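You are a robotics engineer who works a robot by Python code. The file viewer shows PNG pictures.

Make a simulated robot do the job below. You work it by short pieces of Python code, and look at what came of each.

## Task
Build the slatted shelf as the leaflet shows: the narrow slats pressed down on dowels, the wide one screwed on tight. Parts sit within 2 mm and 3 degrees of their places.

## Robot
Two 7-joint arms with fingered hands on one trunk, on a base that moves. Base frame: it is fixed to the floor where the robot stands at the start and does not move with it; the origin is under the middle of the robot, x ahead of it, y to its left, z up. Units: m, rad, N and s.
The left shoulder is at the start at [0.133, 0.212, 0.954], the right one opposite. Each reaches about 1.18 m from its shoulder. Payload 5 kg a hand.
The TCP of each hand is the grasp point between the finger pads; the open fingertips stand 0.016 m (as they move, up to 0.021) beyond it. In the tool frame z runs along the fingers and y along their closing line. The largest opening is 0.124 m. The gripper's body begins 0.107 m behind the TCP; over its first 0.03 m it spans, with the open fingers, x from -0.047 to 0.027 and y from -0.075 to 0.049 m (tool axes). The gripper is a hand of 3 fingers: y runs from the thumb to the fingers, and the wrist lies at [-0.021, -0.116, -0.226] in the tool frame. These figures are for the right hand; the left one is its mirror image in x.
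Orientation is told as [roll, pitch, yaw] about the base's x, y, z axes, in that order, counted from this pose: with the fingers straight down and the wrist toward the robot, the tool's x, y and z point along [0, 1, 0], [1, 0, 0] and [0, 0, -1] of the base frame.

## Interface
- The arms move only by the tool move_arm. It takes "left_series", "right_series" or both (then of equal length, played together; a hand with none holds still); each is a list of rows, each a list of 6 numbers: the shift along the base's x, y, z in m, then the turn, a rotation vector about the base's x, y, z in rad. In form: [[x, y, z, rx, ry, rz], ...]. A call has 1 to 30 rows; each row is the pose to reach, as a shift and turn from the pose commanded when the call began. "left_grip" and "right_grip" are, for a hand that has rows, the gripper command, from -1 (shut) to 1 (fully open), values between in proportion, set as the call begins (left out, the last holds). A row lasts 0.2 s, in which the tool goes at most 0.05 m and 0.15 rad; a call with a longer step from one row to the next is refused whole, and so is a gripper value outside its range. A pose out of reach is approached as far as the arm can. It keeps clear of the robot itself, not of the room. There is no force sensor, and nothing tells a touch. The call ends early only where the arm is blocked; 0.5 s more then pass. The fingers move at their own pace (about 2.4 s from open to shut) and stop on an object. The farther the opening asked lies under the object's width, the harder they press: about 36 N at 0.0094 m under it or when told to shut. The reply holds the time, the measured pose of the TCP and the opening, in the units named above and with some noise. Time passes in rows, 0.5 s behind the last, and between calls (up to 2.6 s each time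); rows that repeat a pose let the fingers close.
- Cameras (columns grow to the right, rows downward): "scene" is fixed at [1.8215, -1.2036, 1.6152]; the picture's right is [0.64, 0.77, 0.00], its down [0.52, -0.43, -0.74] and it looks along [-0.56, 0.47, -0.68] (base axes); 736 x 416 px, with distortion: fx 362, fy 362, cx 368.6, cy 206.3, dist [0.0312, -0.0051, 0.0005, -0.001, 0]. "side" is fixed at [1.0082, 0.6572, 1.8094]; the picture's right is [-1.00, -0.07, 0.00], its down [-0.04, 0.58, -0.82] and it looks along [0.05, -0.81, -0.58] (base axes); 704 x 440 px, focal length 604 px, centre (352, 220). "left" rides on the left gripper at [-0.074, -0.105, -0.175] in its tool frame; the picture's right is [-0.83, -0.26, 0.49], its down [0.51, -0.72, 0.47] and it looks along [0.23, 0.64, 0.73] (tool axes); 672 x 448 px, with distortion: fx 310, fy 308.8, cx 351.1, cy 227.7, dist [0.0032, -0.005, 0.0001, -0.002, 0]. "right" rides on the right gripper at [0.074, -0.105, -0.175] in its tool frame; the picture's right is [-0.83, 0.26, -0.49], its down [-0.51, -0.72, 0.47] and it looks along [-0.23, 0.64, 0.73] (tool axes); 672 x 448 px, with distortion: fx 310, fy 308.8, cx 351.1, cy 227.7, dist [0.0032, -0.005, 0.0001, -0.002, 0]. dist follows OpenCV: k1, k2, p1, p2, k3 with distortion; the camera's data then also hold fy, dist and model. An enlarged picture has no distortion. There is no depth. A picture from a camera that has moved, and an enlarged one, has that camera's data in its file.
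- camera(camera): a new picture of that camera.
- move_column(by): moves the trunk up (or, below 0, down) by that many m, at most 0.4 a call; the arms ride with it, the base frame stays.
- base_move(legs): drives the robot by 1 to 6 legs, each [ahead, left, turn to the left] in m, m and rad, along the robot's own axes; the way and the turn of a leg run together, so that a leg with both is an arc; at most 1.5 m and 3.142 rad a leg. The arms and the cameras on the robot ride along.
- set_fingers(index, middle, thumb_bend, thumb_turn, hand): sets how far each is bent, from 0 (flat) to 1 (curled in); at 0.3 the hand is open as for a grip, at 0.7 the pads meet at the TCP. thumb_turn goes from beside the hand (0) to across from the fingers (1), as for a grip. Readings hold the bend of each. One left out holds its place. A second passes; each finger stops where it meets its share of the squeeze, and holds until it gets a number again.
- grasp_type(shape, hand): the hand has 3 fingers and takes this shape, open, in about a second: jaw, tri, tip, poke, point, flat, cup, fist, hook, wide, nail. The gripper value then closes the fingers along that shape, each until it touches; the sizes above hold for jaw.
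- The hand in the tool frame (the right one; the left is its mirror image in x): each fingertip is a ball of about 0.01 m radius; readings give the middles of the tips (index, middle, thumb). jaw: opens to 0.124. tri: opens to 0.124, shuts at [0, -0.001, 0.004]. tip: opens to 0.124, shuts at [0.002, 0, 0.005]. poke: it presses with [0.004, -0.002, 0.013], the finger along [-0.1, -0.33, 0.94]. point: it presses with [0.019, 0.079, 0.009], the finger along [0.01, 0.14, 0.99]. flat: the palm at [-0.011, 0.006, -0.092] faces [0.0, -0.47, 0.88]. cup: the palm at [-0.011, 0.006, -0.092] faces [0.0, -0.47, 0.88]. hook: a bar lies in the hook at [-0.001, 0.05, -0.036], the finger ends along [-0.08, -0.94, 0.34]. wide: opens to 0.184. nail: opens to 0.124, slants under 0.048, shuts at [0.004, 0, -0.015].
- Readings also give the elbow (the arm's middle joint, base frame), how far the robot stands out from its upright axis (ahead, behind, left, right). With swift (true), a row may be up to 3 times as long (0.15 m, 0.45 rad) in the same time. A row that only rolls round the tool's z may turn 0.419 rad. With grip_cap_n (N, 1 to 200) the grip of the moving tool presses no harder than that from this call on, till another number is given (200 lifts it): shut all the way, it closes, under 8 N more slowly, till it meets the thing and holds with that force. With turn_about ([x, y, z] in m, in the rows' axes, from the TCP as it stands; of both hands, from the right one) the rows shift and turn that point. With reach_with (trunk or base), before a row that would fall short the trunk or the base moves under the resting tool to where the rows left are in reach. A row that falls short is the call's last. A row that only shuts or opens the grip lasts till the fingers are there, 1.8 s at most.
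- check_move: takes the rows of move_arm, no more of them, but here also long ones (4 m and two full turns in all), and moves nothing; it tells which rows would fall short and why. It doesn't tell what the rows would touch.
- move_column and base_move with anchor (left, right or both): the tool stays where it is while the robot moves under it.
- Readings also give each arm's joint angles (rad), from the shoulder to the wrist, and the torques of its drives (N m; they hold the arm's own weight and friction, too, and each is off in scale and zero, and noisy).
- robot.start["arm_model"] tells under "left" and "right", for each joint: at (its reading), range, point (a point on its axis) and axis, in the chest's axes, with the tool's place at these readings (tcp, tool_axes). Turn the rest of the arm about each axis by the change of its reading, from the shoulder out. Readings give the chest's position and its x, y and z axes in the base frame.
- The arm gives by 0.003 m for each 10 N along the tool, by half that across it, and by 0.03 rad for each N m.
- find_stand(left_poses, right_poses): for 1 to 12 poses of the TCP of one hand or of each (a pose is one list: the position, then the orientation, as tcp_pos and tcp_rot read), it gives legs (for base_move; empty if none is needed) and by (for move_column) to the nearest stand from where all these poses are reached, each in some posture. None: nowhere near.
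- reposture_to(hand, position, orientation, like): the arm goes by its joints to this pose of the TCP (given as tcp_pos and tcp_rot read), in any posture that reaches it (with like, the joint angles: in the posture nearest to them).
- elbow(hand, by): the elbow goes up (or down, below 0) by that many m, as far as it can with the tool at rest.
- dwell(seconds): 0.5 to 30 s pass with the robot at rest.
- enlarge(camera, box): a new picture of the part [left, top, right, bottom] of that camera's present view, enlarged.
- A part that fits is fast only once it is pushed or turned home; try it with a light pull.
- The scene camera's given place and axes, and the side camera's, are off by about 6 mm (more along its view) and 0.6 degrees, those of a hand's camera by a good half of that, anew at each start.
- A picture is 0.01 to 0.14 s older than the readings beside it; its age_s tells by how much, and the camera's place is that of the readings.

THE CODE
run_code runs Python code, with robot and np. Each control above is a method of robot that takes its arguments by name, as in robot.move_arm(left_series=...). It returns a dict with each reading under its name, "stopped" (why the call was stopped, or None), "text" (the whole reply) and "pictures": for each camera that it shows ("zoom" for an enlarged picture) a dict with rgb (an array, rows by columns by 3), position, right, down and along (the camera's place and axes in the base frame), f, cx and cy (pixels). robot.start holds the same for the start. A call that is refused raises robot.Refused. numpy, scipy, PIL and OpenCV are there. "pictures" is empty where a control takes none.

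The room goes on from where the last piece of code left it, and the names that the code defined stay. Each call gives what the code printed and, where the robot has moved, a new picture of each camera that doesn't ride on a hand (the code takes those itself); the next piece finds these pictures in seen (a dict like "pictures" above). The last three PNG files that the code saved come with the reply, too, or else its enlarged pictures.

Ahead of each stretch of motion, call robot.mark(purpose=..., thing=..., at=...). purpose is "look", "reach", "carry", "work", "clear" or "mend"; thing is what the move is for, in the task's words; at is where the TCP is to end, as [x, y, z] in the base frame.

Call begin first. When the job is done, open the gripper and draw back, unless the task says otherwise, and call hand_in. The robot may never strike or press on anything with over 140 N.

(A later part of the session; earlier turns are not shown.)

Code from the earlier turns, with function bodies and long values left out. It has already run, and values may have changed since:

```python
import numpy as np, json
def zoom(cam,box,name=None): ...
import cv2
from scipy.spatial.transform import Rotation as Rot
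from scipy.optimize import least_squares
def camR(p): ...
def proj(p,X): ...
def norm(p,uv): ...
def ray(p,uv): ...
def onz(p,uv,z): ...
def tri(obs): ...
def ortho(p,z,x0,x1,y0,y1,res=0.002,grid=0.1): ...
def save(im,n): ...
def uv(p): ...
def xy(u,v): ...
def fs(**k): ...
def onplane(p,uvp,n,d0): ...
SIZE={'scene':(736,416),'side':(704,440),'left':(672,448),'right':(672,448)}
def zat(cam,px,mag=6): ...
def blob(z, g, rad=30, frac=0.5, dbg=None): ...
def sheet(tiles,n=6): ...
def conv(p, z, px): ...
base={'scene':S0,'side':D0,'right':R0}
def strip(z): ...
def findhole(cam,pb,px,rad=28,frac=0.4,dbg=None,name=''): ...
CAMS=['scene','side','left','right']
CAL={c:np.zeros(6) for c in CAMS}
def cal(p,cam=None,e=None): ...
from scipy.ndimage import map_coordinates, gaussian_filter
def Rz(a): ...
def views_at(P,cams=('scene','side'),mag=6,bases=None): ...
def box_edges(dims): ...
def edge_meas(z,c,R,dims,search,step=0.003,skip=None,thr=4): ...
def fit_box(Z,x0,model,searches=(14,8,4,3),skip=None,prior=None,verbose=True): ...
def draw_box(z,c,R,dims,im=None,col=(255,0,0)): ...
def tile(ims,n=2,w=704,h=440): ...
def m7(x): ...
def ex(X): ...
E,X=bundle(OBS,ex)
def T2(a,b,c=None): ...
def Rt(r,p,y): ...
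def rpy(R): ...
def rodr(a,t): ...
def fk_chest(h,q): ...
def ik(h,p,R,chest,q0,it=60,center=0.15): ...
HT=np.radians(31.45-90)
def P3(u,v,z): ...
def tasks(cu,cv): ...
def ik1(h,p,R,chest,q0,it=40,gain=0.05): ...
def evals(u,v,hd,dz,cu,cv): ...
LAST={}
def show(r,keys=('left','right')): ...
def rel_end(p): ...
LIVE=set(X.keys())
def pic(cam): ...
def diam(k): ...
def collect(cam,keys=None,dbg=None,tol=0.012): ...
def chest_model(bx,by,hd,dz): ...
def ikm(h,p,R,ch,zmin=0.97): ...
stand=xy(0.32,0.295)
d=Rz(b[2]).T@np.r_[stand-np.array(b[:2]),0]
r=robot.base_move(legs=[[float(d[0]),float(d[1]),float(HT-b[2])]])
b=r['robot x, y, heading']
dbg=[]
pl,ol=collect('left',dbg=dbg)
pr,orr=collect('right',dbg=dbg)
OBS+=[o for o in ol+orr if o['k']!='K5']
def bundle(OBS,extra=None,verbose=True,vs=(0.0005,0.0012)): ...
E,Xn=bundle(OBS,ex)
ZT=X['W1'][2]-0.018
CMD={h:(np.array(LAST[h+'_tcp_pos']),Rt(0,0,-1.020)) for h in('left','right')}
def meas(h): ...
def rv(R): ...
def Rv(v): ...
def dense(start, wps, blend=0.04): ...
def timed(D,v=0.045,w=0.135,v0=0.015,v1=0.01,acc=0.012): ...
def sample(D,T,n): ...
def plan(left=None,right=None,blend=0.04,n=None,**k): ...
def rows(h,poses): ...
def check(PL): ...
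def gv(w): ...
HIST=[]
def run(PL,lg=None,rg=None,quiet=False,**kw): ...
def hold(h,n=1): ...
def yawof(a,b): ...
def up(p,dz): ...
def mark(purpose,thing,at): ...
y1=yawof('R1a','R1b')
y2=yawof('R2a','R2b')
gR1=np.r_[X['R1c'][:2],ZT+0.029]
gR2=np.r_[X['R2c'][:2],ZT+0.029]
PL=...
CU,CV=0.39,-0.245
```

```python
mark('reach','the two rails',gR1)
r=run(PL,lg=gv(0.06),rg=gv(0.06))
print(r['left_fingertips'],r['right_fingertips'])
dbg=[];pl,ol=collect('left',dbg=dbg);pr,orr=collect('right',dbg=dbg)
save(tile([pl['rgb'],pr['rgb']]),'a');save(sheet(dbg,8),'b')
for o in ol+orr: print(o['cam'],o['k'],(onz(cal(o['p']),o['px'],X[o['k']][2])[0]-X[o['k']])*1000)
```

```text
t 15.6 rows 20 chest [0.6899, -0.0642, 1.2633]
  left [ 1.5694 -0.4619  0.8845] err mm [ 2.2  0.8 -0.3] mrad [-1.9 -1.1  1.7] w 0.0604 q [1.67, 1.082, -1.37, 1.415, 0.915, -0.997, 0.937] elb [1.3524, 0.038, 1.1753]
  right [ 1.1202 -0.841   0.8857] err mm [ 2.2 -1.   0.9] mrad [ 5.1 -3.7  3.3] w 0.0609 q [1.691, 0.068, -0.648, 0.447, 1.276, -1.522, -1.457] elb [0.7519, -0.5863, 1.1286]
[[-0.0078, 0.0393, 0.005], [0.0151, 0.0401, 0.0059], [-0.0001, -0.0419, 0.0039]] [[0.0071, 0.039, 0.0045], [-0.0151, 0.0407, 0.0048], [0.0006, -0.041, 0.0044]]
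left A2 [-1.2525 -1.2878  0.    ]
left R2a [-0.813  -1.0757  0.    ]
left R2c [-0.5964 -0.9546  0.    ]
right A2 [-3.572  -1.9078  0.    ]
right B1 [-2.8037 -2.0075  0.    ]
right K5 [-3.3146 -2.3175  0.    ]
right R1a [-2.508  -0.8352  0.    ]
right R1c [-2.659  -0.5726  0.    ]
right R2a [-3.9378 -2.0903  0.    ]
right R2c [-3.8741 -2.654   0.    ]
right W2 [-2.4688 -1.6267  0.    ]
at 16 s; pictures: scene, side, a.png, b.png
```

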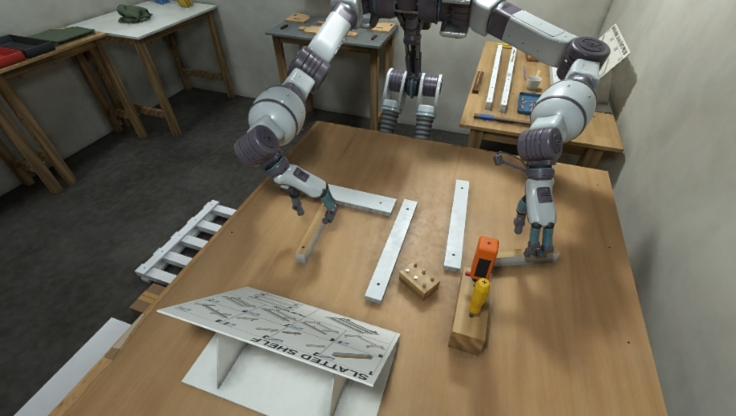

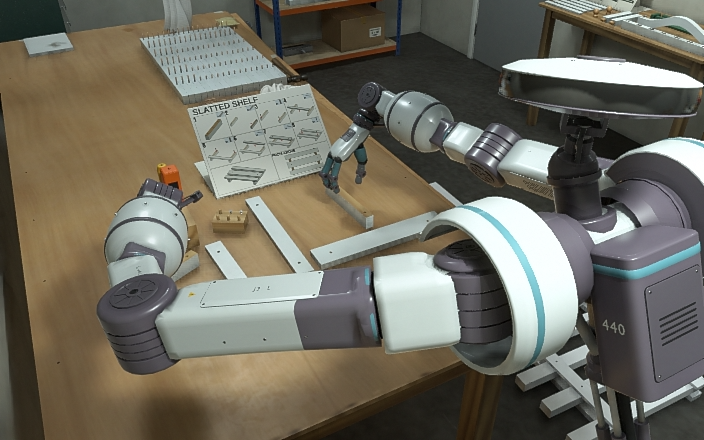

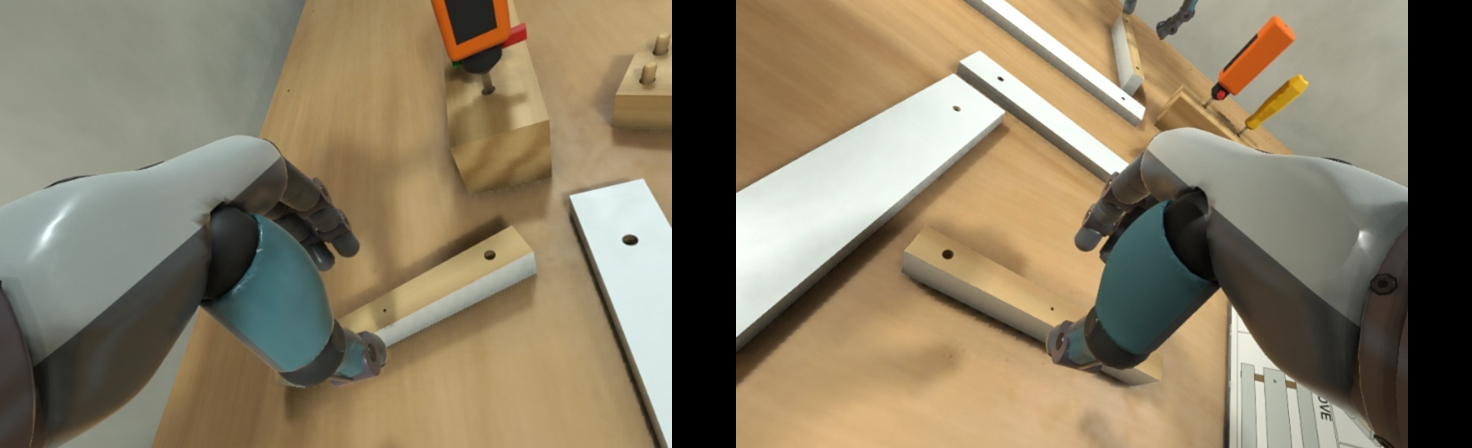

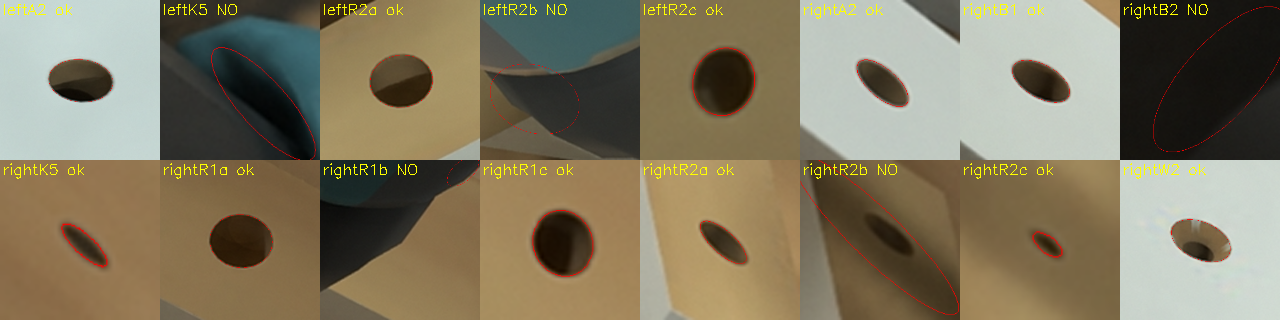

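```python
OBS+=ol+orr
E,Xn=bundle(OBS,ex)
for k in ['R1c','R2c','W2']: print(k,Xn[k],(Xn[k]-X[k])*1000)
CAL.update(E);X.update(Xn);ZT=X['W1'][2]-0.018
def tips(h):
    p,R=meas(h);return p+np.array(LAST[h+'_fingertips'])@R.T
def draw_tips(z,h,im=None):
    q=cal(z);im=z['rgb'].copy() if im is None else im
    for t in tips(h):
        u=proj(q,t)[0];rr=0.01*q['f']/((t-q['position'])@q['along'])
        cv2.circle(im,tuple(np.round(u*16).astype(int)),int(rr*16),(0,255,0),1,cv2.LINE_AA,4)
    return im
ims=[draw_tips(z,'right') for z in views_at(meas('right')[0])]+[draw_tips(z,'left') for z in views_at(meas('left')[0],('scene',))]
base['left']=pl;base['right']=pr
ims+=[draw_tips(z,'left') for z in views_at(meas('left')[0],('right',))]
ims+=[draw_tips(z,'left') for z in views_at(meas('left')[0],('left',),mag=2.5)]+[draw_tips(z,'right') for z in views_at(meas('right')[0],('right',),mag=2.5)]
save(tile(ims),'a')
```

```text
scene [-6.4305 -0.2934  7.8291 -6.2317  4.638   2.7438] sd [1.8 1.9 1.6 1.  1.1 0.8]
side [-0.0917  1.9816 -4.679  -4.5316 -1.3809 -5.8908] sd [2.  2.2 1.5 1.1 1.2 0.8]
left [-0.1596 -0.0689 -0.2215 -0.8635  5.7891 -7.5132] sd [1.2 1.1 1.6 1.2 1.3 1.1]
right [ 3.9504  5.3044 -3.6704 -6.92   -1.5249 -2.288 ] sd [1.2 1.2 1.7 1.1 1.2 1.2]
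  left0 [ 0.2 -0.1 -0.1 -0.6 -1.  -0.4]
  left1 [ 0.   0.1  0.2  0.3 -0.3 -0.4]
  left3 [-0.2 -0.1 -0.4  0.1  1.4  0.1]
  left5 [-0.1  0.1  0.3  0.1  0.5  0.1]
  right0 [-0.1  0.1 -0.2 -1.  -0.4 -1.4]
  right4 [-0.1  0.3  0.2  0.9  0.   1.1]
  right6 [ 0.3 -0.2  0.  -0.5  0.2  0. ]
cost 19.488918598593674 pt sd [0.8  0.8  2.02]
R1c [ 1.1171 -0.8416  0.8356] [-0.9025 -1.6117 -0.2447]
R2c [ 1.5667 -0.465   0.8355] [-0.493  -2.3468 -0.2431]
W2 [ 1.1483 -0.6056  0.8136] [-0.5376 -1.7689 -0.245 ]
at 16 s; pictures: a.png
```

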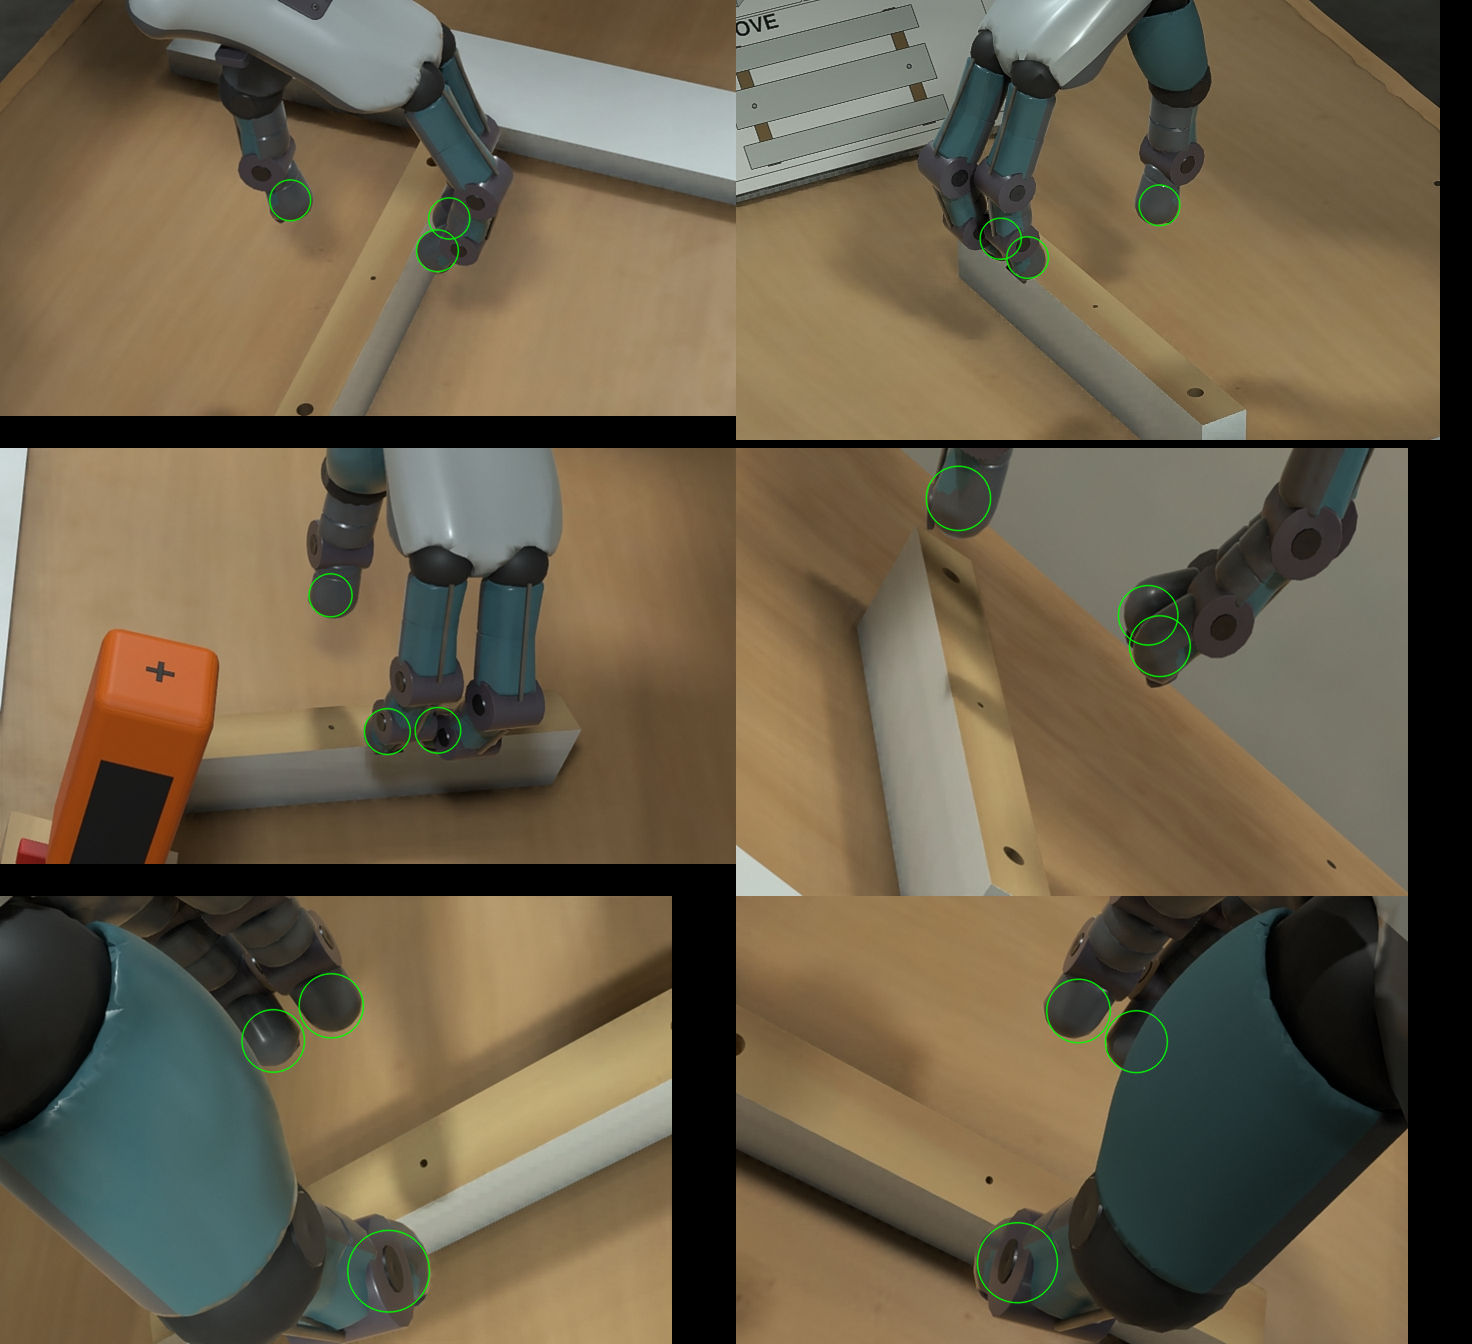

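```python
def rebias(h,g=0.5,gr=0.5):
    p,R=meas(h);c,Rc=CMD[h];CMD[h]=(c+g*(p-c),Rv(gr*rv(R@Rc.T))@Rc)
for h in CMD: rebias(h,0.6,0.4)
y1=yawof('R1a','R1b');y2=yawof('R2a','R2b')
gR1=np.r_[X['R1c'][:2],ZT+0.028];gR2=np.r_[X['R2c'][:2],ZT+0.028]
mark('reach','the two rails',gR1)
r=run(plan(left=[(gR2,Rt(0,0,y2-np.pi/2))],right=[(gR1,Rt(0,0,y1+np.pi/2))]),lg=gv(0.045),rg=gv(0.045))
r=run({**hold('left'),**hold('right')},lg=-1,rg=-1)
print(r['left_fingertips'],r['right_fingertips'],r['left_bend'])
pl=pic('left');pr=pic('right');base['left']=pl;base['right']=pr
ims=[pl['rgb'],pr['rgb']]+[z['rgb'] for z in views_at(meas('right')[0])]
save(tile(ims),'a')
```

```text
t 16.8 rows 3 chest [0.691, -0.0645, 1.2618]
  left [ 1.5657 -0.4639  0.8227] err mm [-1.   1.1 -0.9] mrad [-1.9 -1.1  3.1] w 0.0425 q [1.62, 1.051, -1.412, 1.37, 0.869, -0.913, 0.991] elb [1.3484, 0.0255, 1.1548]
  right [ 1.1184 -0.8415  0.8234] err mm [ 1.3  0.1 -0.2] mrad [-3.2  2.6  2.2] w 0.0449 q [1.742, -0.016, -0.663, 0.15, 1.288, -1.422, -1.642] elb [0.79, -0.5731, 1.1483]
t 19.3 rows 1 chest [0.6915, -0.0644, 1.2618]
  left [ 1.5662 -0.4635  0.8224] err mm [-0.5  1.5 -1.2] mrad [ 1.1 -1.9  3.1] w 0.0188 q [1.62, 1.051, -1.414, 1.37, 0.867, -0.913, 0.993] elb [1.3484, 0.0255, 1.1548]
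  right [ 1.1191 -0.8413  0.8226] err mm [ 2.   0.3 -1. ] mrad [-3.2  2.6  2.2] w 0.0164 q [1.742, -0.016, -0.663, 0.15, 1.288, -1.422, -1.642] elb [0.79, -0.5731, 1.1483]
[[-0.0103, 0.0193, 0.0049], [0.0148, 0.0199, 0.005], [-0.0007, -0.0189, 0.0034]] [[0.0084, 0.0169, 0.0054], [-0.0159, 0.0174, 0.0052], [-0.0002, -0.0223, 0.0033]] [0.64, 0.63, 0.64, 1.0]
at 19 s; pictures: scene, side, a.png
```

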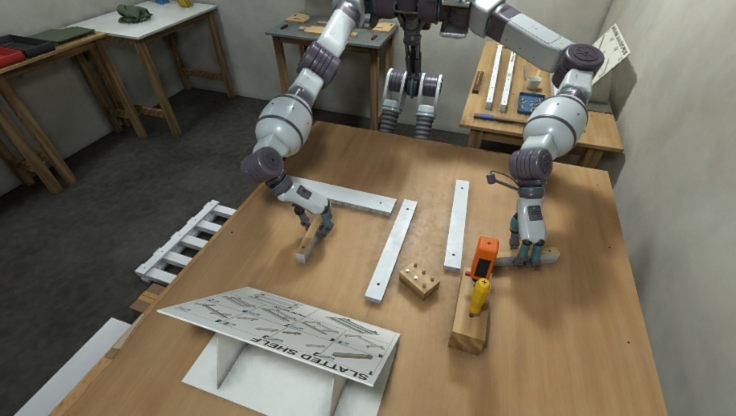

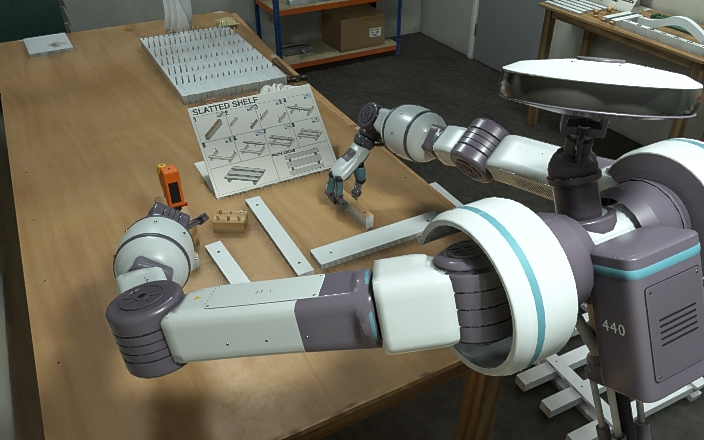

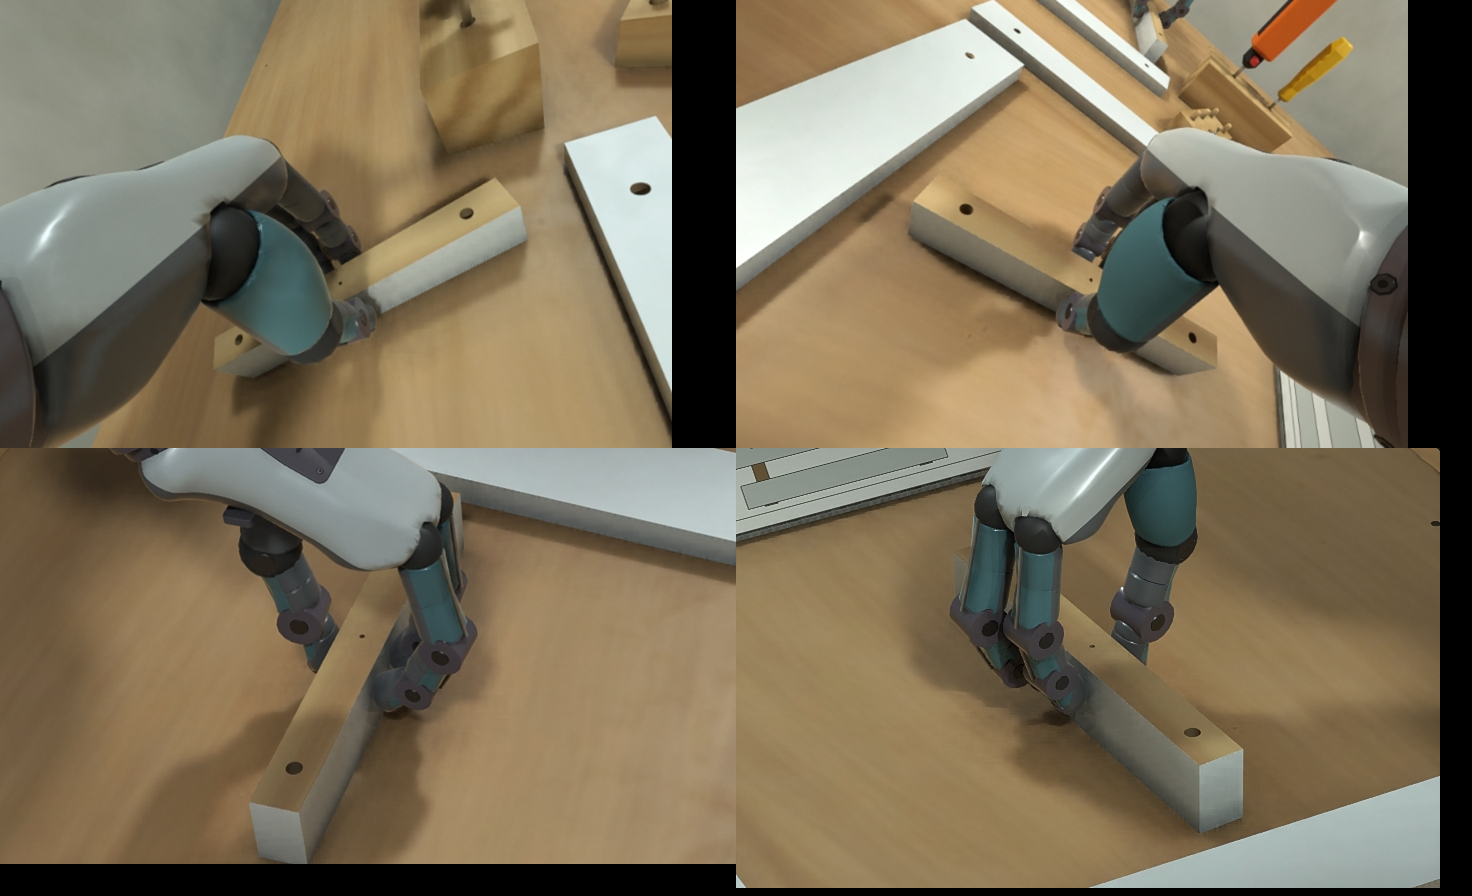

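```python
LIVE-={'R1a','R1b','R1c','R2a','R2b','R2c'}
DIM={'R':np.array([0.23,0.025,0.04]),'N':np.array([0.4,0.045,0.018]),'W':np.array([0.4,0.07,0.018])}
def ends_views(c,R,dims,cams=('scene','side'),hand_mag=2.0):
    Z=[];L=dims[0]/2-0.04
    for cam in cams:
        if cam in('scene','side'):
            for sg in(-1,1): Z+=views_at(c+R@np.array([sg*L,0,0]),(cam,))
        else:
            base[cam]=pic(cam)
            for sg in(-1,1): Z+=views_at(c+R@np.array([sg*L,0,0]),(cam,),mag=hand_mag)
    return Z
def fit_flat(Z,c,yaw,dims,searches=(12,7,4,3),freez=False):
    if freez:
        m=lambda x:(x[:3],Rz(x[3]),dims);x=fit_box(Z,[*c,yaw],m,searches);return x[:3],x[3]
    m=lambda x:(np.r_[x[:2],c[2]],Rz(x[2]),dims);x=fit_box(Z,[c[0],c[1],yaw],m,searches);return np.r_[x[:2],c[2]],x[2]
def fit_6(Z,c,R,dims,searches=(12,7,4,3),sp=0.01,sr=0.05):
    m=lambda x:(c+x[:3],Rv(x[3:])@R,dims)
    x=fit_box(Z,np.zeros(6),m,searches,prior=lambda x:np.r_[x[:3]/sp,x[3:]/sr]*0.3);return c+x[:3],Rv(x[3:])@R
def inhand(h,c,R,pose=None):
    p,Rh=pose or meas(h);return Rh.T@(c-p),Rh.T@R
def tcp_for(ih,c,R):
    Rh=R@ih[1].T;return c-Rh@ih[0],Rh
def obj_at(ih,pose): return pose[0]+pose[1]@ih[0],pose[1]@ih[1]
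IH={};ims=[]
for h,k,y in(('right','R1c',y1),('left','R2c',y2)):
    c0=up(X[k],-0.02)
    Z=ends_views(c0,Rz(y),DIM['R'],('scene','side') if h=='right' else('scene',))
    c,yw=fit_flat(Z,c0,y,DIM['R']);print(h,(c-c0)*1000,yw-y)
    c6,R6=fit_6(Z,c,Rz(yw),DIM['R']);print(' 6dof',(c6-c)*1000,rv(Rz(yw).T@R6))
    Zh=ends_views(c,Rz(yw),DIM['R'],(h,));ch_,Rh_=fit_6(Zh,c6,R6,DIM['R'],searches=(20,12,7,4,3));print(' hand',(ch_-c)*1000,rv(Rz(yw).T@Rh_))
    IH[h]=inhand(h,c,Rz(yw));print(IH[h][0])
    ims+=[draw_box(Z[0],c6,R6,DIM['R'])]+[draw_box(z,ch_,Rh_,DIM['R']) for z in Zh]
save(tile(ims,3),'a')
```

```text
n 770 med 0.26 inl 0.91
right [ 0.0568 -0.2032  0.    ] 0.002113348155550643
n 784 med 0.2 inl 0.92
 6dof [-0.148   0.199   0.3009] [-0.0133  0.0008 -0.0012]
n 251 med 0.06 inl 0.96
 hand [-1.0518  0.657  -0.4255] [-0.0099  0.0006 -0.0032]
[ 0.0007 -0.0018  0.0071]
n 276 med 0.45 inl 0.7
left [-0.3126 -0.7517  0.    ] -0.014931141567692263
n 274 med 0.15 inl 0.92
 6dof [-1.3662  3.522  -3.3692] [ 0.0229 -0.0119 -0.0093]
n 265 med 0.04 inl 0.98
 hand [ 0.5779  0.8848 -1.0652] [ 0.0252 -0.0021  0.0009]
[-0.0018  0.0014  0.0069]
at 19 s; pictures: none, as the robot has not moved
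```

```python
def Rx(a): return Rot.from_euler('x',a).as_matrix()
def Ry(a): return Rot.from_euler('y',a).as_matrix()
IH['right']=(IH['right'][0],IH['right'][1]@Rx(-0.011));IH['left']=(IH['left'][0],IH['left'][1]@Rx(0.024))
for h in CMD: rebias(h,0.4,0.3)
ef=np.array([np.cos(HT),np.sin(HT),0]);el=np.array([-np.sin(HT),np.cos(HT),0])
Cc=P3(CU,CV,ZT+0.02)
pR=tcp_for(IH['right'],Cc-0.155*el,Rz(HT));pL=tcp_for(IH['left'],Cc+0.155*el,Rz(HT))
def U_(P,dz): return up(P[0],dz),P[1]
PL=plan(right=[U_(CMD['right'],0.07),U_(pR,0.07),U_(pR,0.0003)],left=[U_(CMD['left'],0.08),U_(pL,0.08),U_(pL,0.008)],blend=0.045,v1=0.004)
check(PL)
mark('carry','the two rails',pR[0])
r=run(PL)
pl=pic('left');pr=pic('right');save(tile([pl['rgb'],pr['rgb']]),'a')
```

```text
20 rows: every row is in reach
left fingertips at the last pose, as now bent (base frame): [[1.113, -0.373, 0.826], [1.126, -0.394, 0.826], [1.15, -0.36, 0.827]]
right fingertips at the last pose, as now bent (base frame): [[0.879, -0.513, 0.819], [0.892, -0.535, 0.819], [0.85, -0.541, 0.82]]
t 23.7 rows 20 chest [0.6901, -0.0639, 1.2633]
  left [ 1.1346 -0.371   0.8298] err mm [-0.4 -2.1 -0.6] mrad [-1.  -3.  -4.3] w 0.0182 q [1.531, 1.185, -1.445, 2.023, 1.794, -0.887, -0.946] elb [1.3459, 0.0961, 1.1582]
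  right [ 0.8681 -0.5292  0.8238] err mm [-2.   0.5  0.9] mrad [ 0.5 -0.9  3. ] w 0.0165 q [0.834, 0.635, -0.532, 2.065, 1.257, -1.492, -0.724] elb [0.3841, -0.4832, 0.8976]
at 24 s; pictures: scene, side, a.png
```

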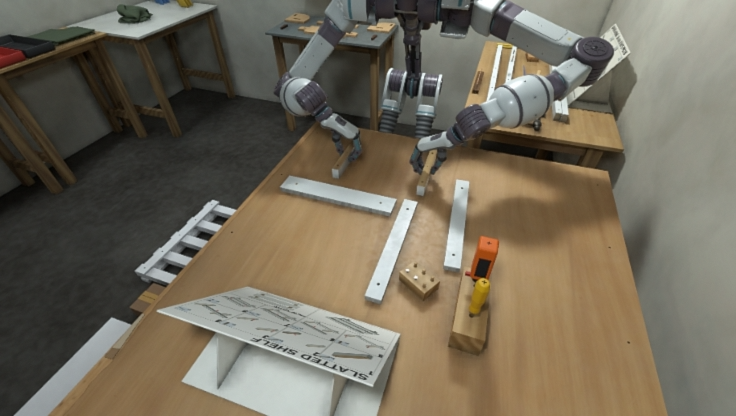

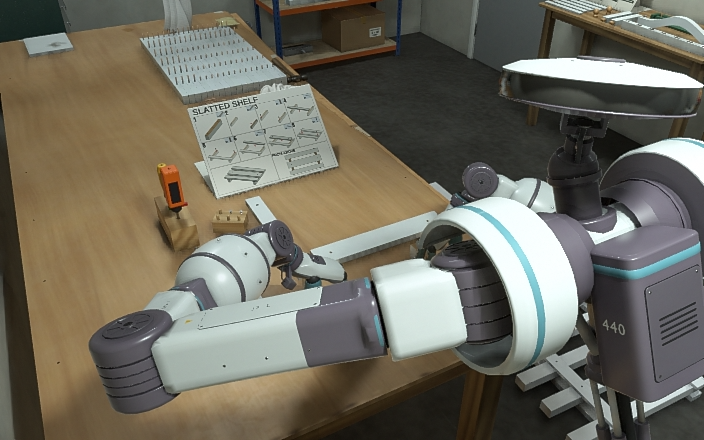

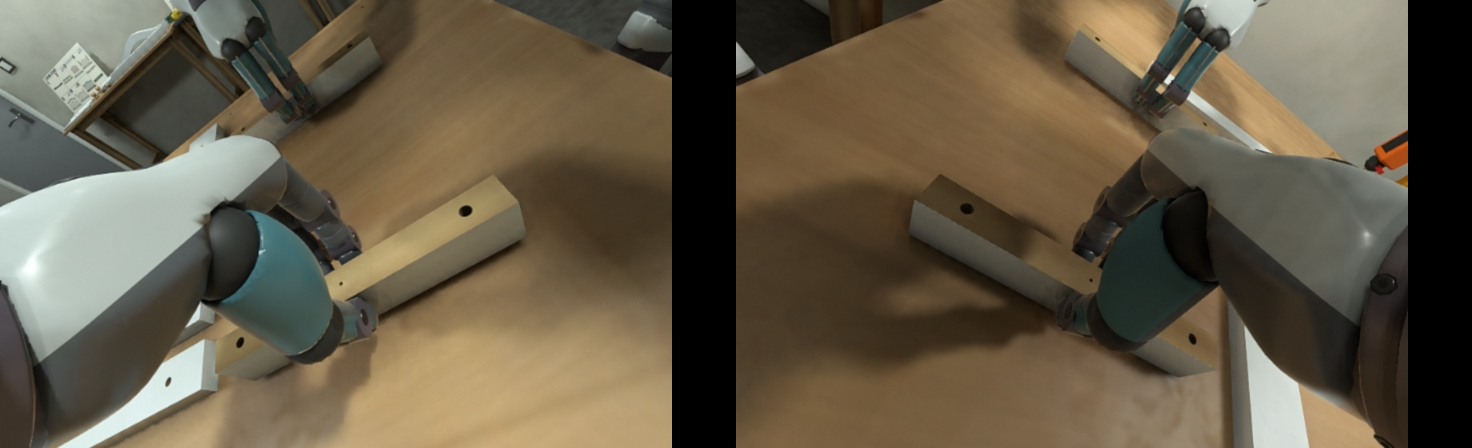

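```python
OBJ={}
for nm,a,b,d in[('A','A1','A2','N'),('B','B1','B2','N'),('W','W1','W2','W')]:
    OBJ[nm]=dict(c=up((X[a]+X[b])/2,-0.009),R=Rz(yawof(a,b)),dims=DIM[d])
for nm,h in(('R1','right'),('R2','left')):
    c,R=obj_at(IH[h],meas(h));OBJ[nm]=dict(c=c,R=R,dims=DIM['R'])
def inview(cam,P,m=5):
    q=cal(base[cam],cam);cc=camR(q)@(P-q['position'])
    if cc[2]<0.05 or np.hypot(cc[0],cc[1])>1.6*cc[2]: return False
    px=proj(q,P)[0];W_,H_=SIZE[cam];return m<px[0]<W_-m and m<px[1]<H_-m
def grab(names,cams):
    Z=[]
    for cam in cams:
        if cam in('left','right'): base[cam]=pic(cam)
        for nm in names:
            o=OBJ[nm];L=o['dims'][0]/2-0.04
            for sg in(-1,1):
                P=o['c']+o['R']@np.array([sg*L,0,0])
                if not inview(cam,P): continue
                q=cal(base[cam],cam);dep=(P-q['position'])@q['along']
                mag=float(np.clip(dep/q['f']/0.0003,1.5,6))
                z=zat(cam,proj(q,P)[0],mag);z['for']=nm;Z.append(z)
    return Z
VE={}
def calv(z,e=None):
    e=VE.get(z['cam'],np.zeros(6)) if e is None else e
    return cal(z,z['cam'],CAL[z['cam']]+e)
def edge_meas2(q,z,c,R,dims,search,thr=5,step=0.003):
    zz=dict(z);zz.update({k:q[k] for k in('position','right','down','along')});zz['cam']='none';CAL['none']=np.zeros(6)
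    if 'sm' not in z: z['sm']=gaussian_filter(z['rgb'].astype(np.float32),(0.8,0.8,0))
    zz['sm']=z['sm'];return edge_meas(zz,c,R,dims,search,step=step,thr=thr)[1]
def fit_multi(Z,free,searches=(16,10,6,3,2.5),vs=(0.001,0.002),verbose=True,sp=0.01,sr=0.05):
    # free: name -> 'flat' or '6'; hand views get a pose correction each
    names=list(free);cams=sorted({z['cam'] for z in Z if z['cam'] in('left','right')});O0={k:dict(v) for k,v in OBJ.items()}
    for k in names:
        if free[k]=='flat': d=O0[k]['R'][:,0];O0[k]['R']=Rz(np.arctan2(d[1],d[0]))
    def un(x):
        O={k:(v['c'],v['R']) for k,v in O0.items()}
        for i,k in enumerate(names):
            e=x[6*i:6*i+6].copy()
            if free[k]=='flat': e[2:5]=0
            O[k]=(O0[k]['c']+e[:3],Rv(e[3:])@O0[k]['R'])
        return O,{c:x[6*(len(names)+i):6*(len(names)+i)+6] for i,c in enumerate(cams)}
    x=np.zeros(6*(len(names)+len(cams)));sig=np.r_[np.tile([sp]*3+[sr]*3,len(names)),np.tile([vs[0]]*3+[vs[1]]*3,len(cams))]
    for se in searches:
        O,V=un(x);ms=[]
        for z in Z:
            k=z['for'];M=edge_meas2(calv(z,V.get(z['cam'],np.zeros(6))),z,*O[k],O0[k]['dims'],se)
            if len(M)>4: ms.append((z,k,np.array([m[0] for m in M])*O0[k]['dims']/2,np.array([m[1] for m in M]),np.array([m[2] for m in M]),camR(z)))
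        fs_=max(se/6,0.45)
        def res(x):
            O,V=un(x);r=[]
            for z,k,a,u,n,Rn in ms:
                e=CAL[z['cam']]+V.get(z['cam'],0);P=O[k][0]+a@O[k][1].T
                cc=((P-z['position'])@Rn.T-e[:3])@Rv(e[3:]).T
                r.append(((cc[:,:2]/cc[:,2:]*z['f']+[z['cx'],z['cy']]-u)*n).sum(1))
            return r
        def f(x):
            r=np.concatenate(res(x))/fs_
            return np.r_[np.sign(r)*np.sqrt(np.log1p(r*r))*0.5,x/sig]
        s=least_squares(f,x,x_scale=0.001);x=s.x
    O,V=un(x);sd=np.sqrt(np.diag(np.linalg.inv(s.jac.T@s.jac)))
    for i,k in enumerate(names):
        OBJ[k]['c'],OBJ[k]['R']=O[k]
        if verbose: print(k,'moved',(x[6*i:6*i+6]*1000).round(1),'sd',(sd[6*i:6*i+6]*1000).round(2))
    VE.clear();VE.update(V)
    if verbose:
        for c in cams: print(' view',c,(V[c]*1000).round(1))
        print(' ',[(z['cam'][:2],k,int((np.abs(r)<0.7).sum()),len(r)) for (z,k,*_),r in zip(ms,res(x))])
def overlay(Z,n=4,sc=0.55):
    ims=[]
    for z in Z:
        zz=dict(z);q=calv(z);zz.update({k:q[k] for k in('position','right','down','along')});zz['cam']='none'
        o=OBJ[z['for']];ims.append(draw_box(zz,o['c'],o['R'],o['dims']))
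    im=tile(ims,n);return cv2.resize(im,None,fx=sc,fy=sc,interpolation=cv2.INTER_AREA)
FR=np.c_[ef,el,[0,0,1]]
def rep(k,ref=None):
    o=OBJ[k];c0=Cc if ref is None else ref
    print(k,'fwd,left,up mm',(FR.T@(o['c']-c0)*1000).round(2),'rot mrad',(rv(FR.T@o['R'])*1000).round(1))
Z=grab(['R1','R2'],['scene','left','right'])+grab(['B','W'],['left','right'])
fit_multi(Z,{'R1':'6','R2':'6'});rep('R1');rep('R2');save(overlay(Z),'a')
```

```text
R1 moved [  0.3  -1.1  -1.   -4.1   6.8 -11.9] sd [0.09 0.07 0.11 0.81 1.07 0.4 ]
R2 moved [ 0.9  0.4 -1.   8.5  3.1 18.4] sd [0.08 0.1  0.11 0.8  0.97 0.33]
 view left [ 0.1 -0.6 -0.3 -1.5  2.  -0.1]
 view right [ 1.3  0.4 -1.2  1.7 -0.   0.2]
  [('sc', 'R1', 208, 219), ('sc', 'R1', 205, 215), ('sc', 'R2', 237, 240), ('sc', 'R2', 257, 261), ('le', 'R1', 107, 118), ('le', 'R1', 48, 56), ('le', 'R2', 140, 141), ('le', 'R2', 86, 90), ('ri', 'R1', 131, 133), ('ri', 'R1', 90, 97), ('ri', 'R2', 114, 133), ('ri', 'R2', 80, 86), ('le', 'B', 94, 100), ('le', 'W', 69, 69), ('le', 'W', 47, 49)]
R1 fwd,left,up mm [  -0.35 -156.77    0.16] rot mrad [-6.9  0.1 -8.9]
R2 fwd,left,up mm [  1.69 154.52   6.4 ] rot mrad [ 3.8  6.5 14.1]
at 24 s; pictures: a.png
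```

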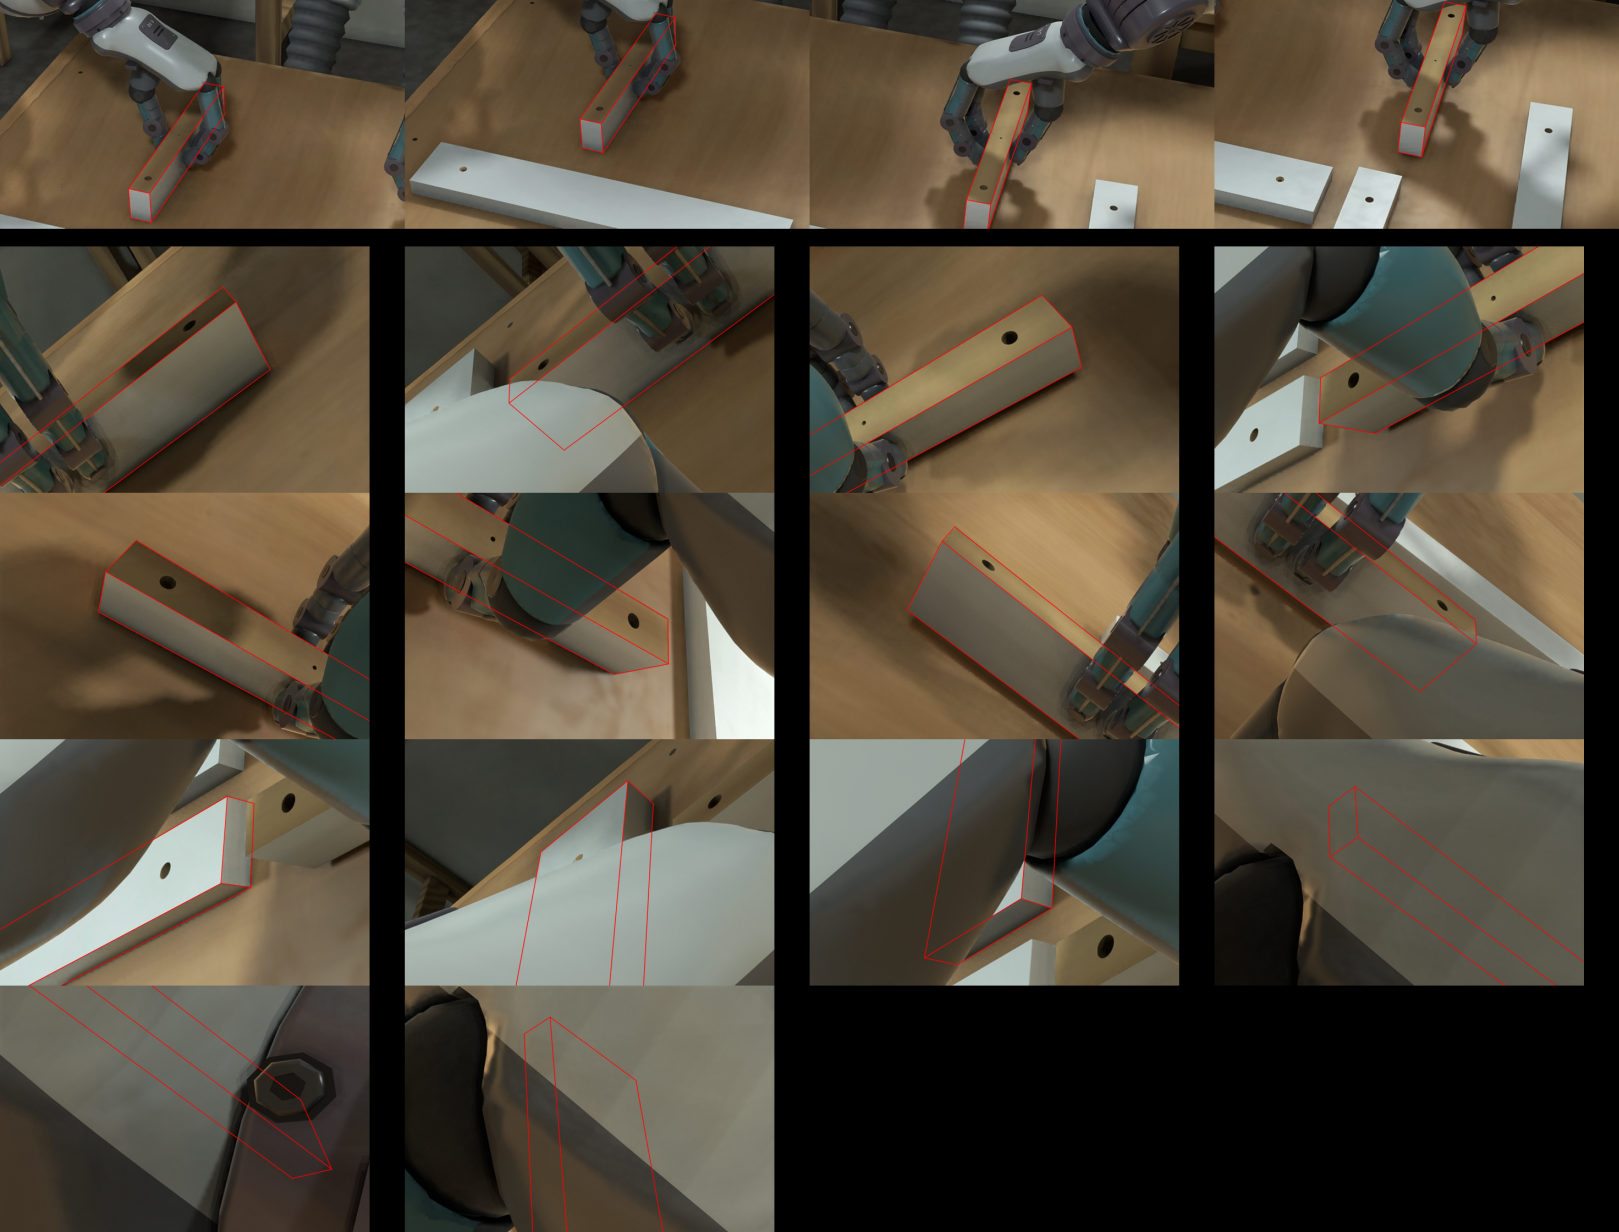

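```python
mark('clear','the first rail',CMD['right'][0])
r=run(hold('right'),rg=gv(0.05))
OBJ['R1']['c'][2]=ZT+0.02
Z=grab(['R1','R2'],['scene','left','right'])+grab(['B'],['left'])
fit_multi(Z,{'R1':'flat','R2':'6'},searches=(8,5,3,2.5));rep('R1');rep('R2')
```

```text
t 25.4 rows 1 chest [0.6901, -0.0637, 1.2633]
  right [ 0.8688 -0.5292  0.8232] err mm [-1.3  0.5  0.3] mrad [ 0.5 -0.9  3. ] w 0.0509 q [0.833, 0.635, -0.532, 2.066, 1.257, -1.492, -0.724] elb [0.3827, -0.4817, 0.9028]
R1 moved [-0.8  0.6 -0.  -0.  -0.   2. ] sd [ 0.06  0.08 10.   50.   50.    0.4 ]
R2 moved [ 0.2  0.3  0.7 -0.7  0.4  0.7] sd [0.06 0.08 0.1  0.76 0.92 0.32]
 view left [ 0.1 -0.5 -0.5 -1.6  1.9 -0.4]
 view right [-0.6  0.7 -2.  -2.2 -1.6 -1. ]
  [('sc', 'R1', 223, 231), ('sc', 'R1', 223, 230), ('sc', 'R2', 239, 244), ('sc', 'R2', 245, 248), ('le', 'R1', 92, 112), ('le', 'R1', 53, 62), ('le', 'R2', 140, 142), ('le', 'R2', 89, 89), ('ri', 'R1', 128, 130), ('ri', 'R1', 87, 92), ('ri', 'R2', 103, 135), ('ri', 'R2', 84, 88), ('le', 'B', 90, 98)]
R1 fwd,left,up mm [  -1.25 -157.12    0.  ] rot mrad [ 0.   0.  -6.9]
R2 fwd,left,up mm [  1.58 154.88   7.12] rot mrad [ 3.   6.1 14.8]
at 25 s; pictures: scene, side, 241_zoom.png, 242_zoom.png, 244_zoom.png
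```

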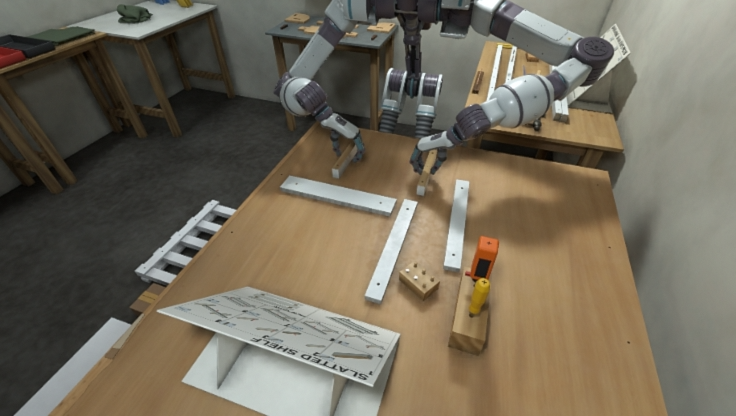

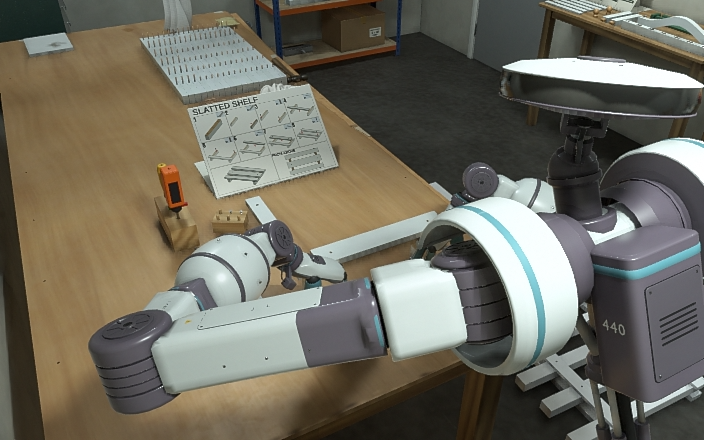

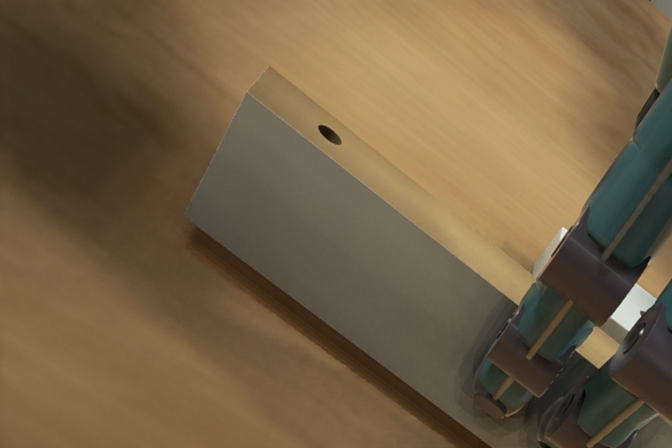

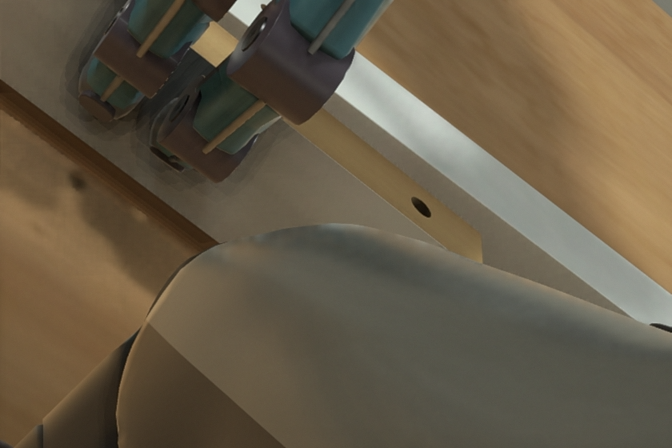

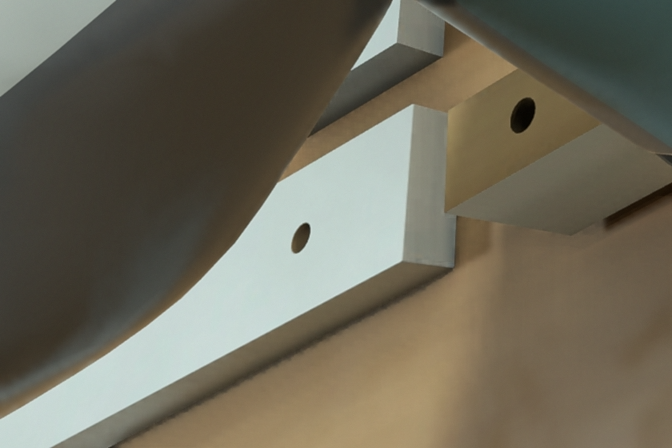

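```python
def corr(h,k,c,R):
    # commanded pose that takes held object k to (c,R)
    o=OBJ[k];D=R@o['R'].T;return c+D@(CMD[h][0]-o['c']),D@CMD[h][1]
def follow(h,k,old):
    o=OBJ[k];D=CMD[h][1]@old[1].T;o['c']=CMD[h][0]+D@(o['c']-old[0]);o['R']=D@o['R']
def rel(a,b):
    A,B=OBJ[a],OBJ[b];print(b,'in',a,(A['R'].T@(B['c']-A['c'])*1000).round(2),(rv(A['R'].T@B['R'])*1000).round(1))
tc=OBJ['R1']['c']+0.31*OBJ['R1']['R'][:,1];tR=OBJ['R1']['R']
P=corr('left','R2',up(tc,0.0005),tR);old=CMD['left']
mark('carry','the second rail',P[0])
r=run(plan(left=[U_(P,0.003),P],blend=0.002,v0=0.004,v1=0.002,acc=0.003));follow('left','R2',old)
Z=grab(['R1','R2'],['scene','left','right'])+grab(['B'],['left'])
fit_multi(Z,{'R1':'flat','R2':'6'},searches=(8,5,3,2.5));rel('R1','R2');save(overlay(Z,4,0.4),'a')
```

```text
t 26.5 rows 3 chest [0.6901, -0.0638, 1.2633]
  left [ 1.1316 -0.3721  0.8237] err mm [-1.3 -2.8 -0.1] mrad [ 3.9 -1.3 -1.5] w 0.0182 q [1.52, 1.176, -1.445, 2.016, 1.799, -0.887, -0.972] elb [1.3439, 0.0945, 1.1533]
R1 moved [-0.1  0.1  0.  -0.   0.  -0.2] sd [ 0.06  0.08 10.   50.   50.    0.41]
R2 moved [-0.6 -0.   0.3  1.7  6.   1.6] sd [0.06 0.09 0.11 0.82 1.06 0.35]
 view left [ 0.5 -0.3  0.7 -0.3  1.7 -0.6]
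 view right [-0.8  0.6 -2.  -2.  -2.2 -1. ]
  [('sc', 'R1', 229, 237), ('sc', 'R1', 226, 231), ('sc', 'R2', 231, 238), ('sc', 'R2', 240, 244), ('le', 'R1', 91, 112), ('le', 'R1', 47, 57), ('le', 'R2', 141, 142), ('le', 'R2', 71, 88), ('ri', 'R1', 127, 128), ('ri', 'R1', 88, 92), ('ri', 'R2', 77, 124), ('ri', 'R2', 55, 69), ('le', 'B', 79, 92)]
R2 in R1 [ -0.28 309.49   0.79] [-4.3  4.5  1.9]
at 26 s; pictures: scene, side, a.png
```

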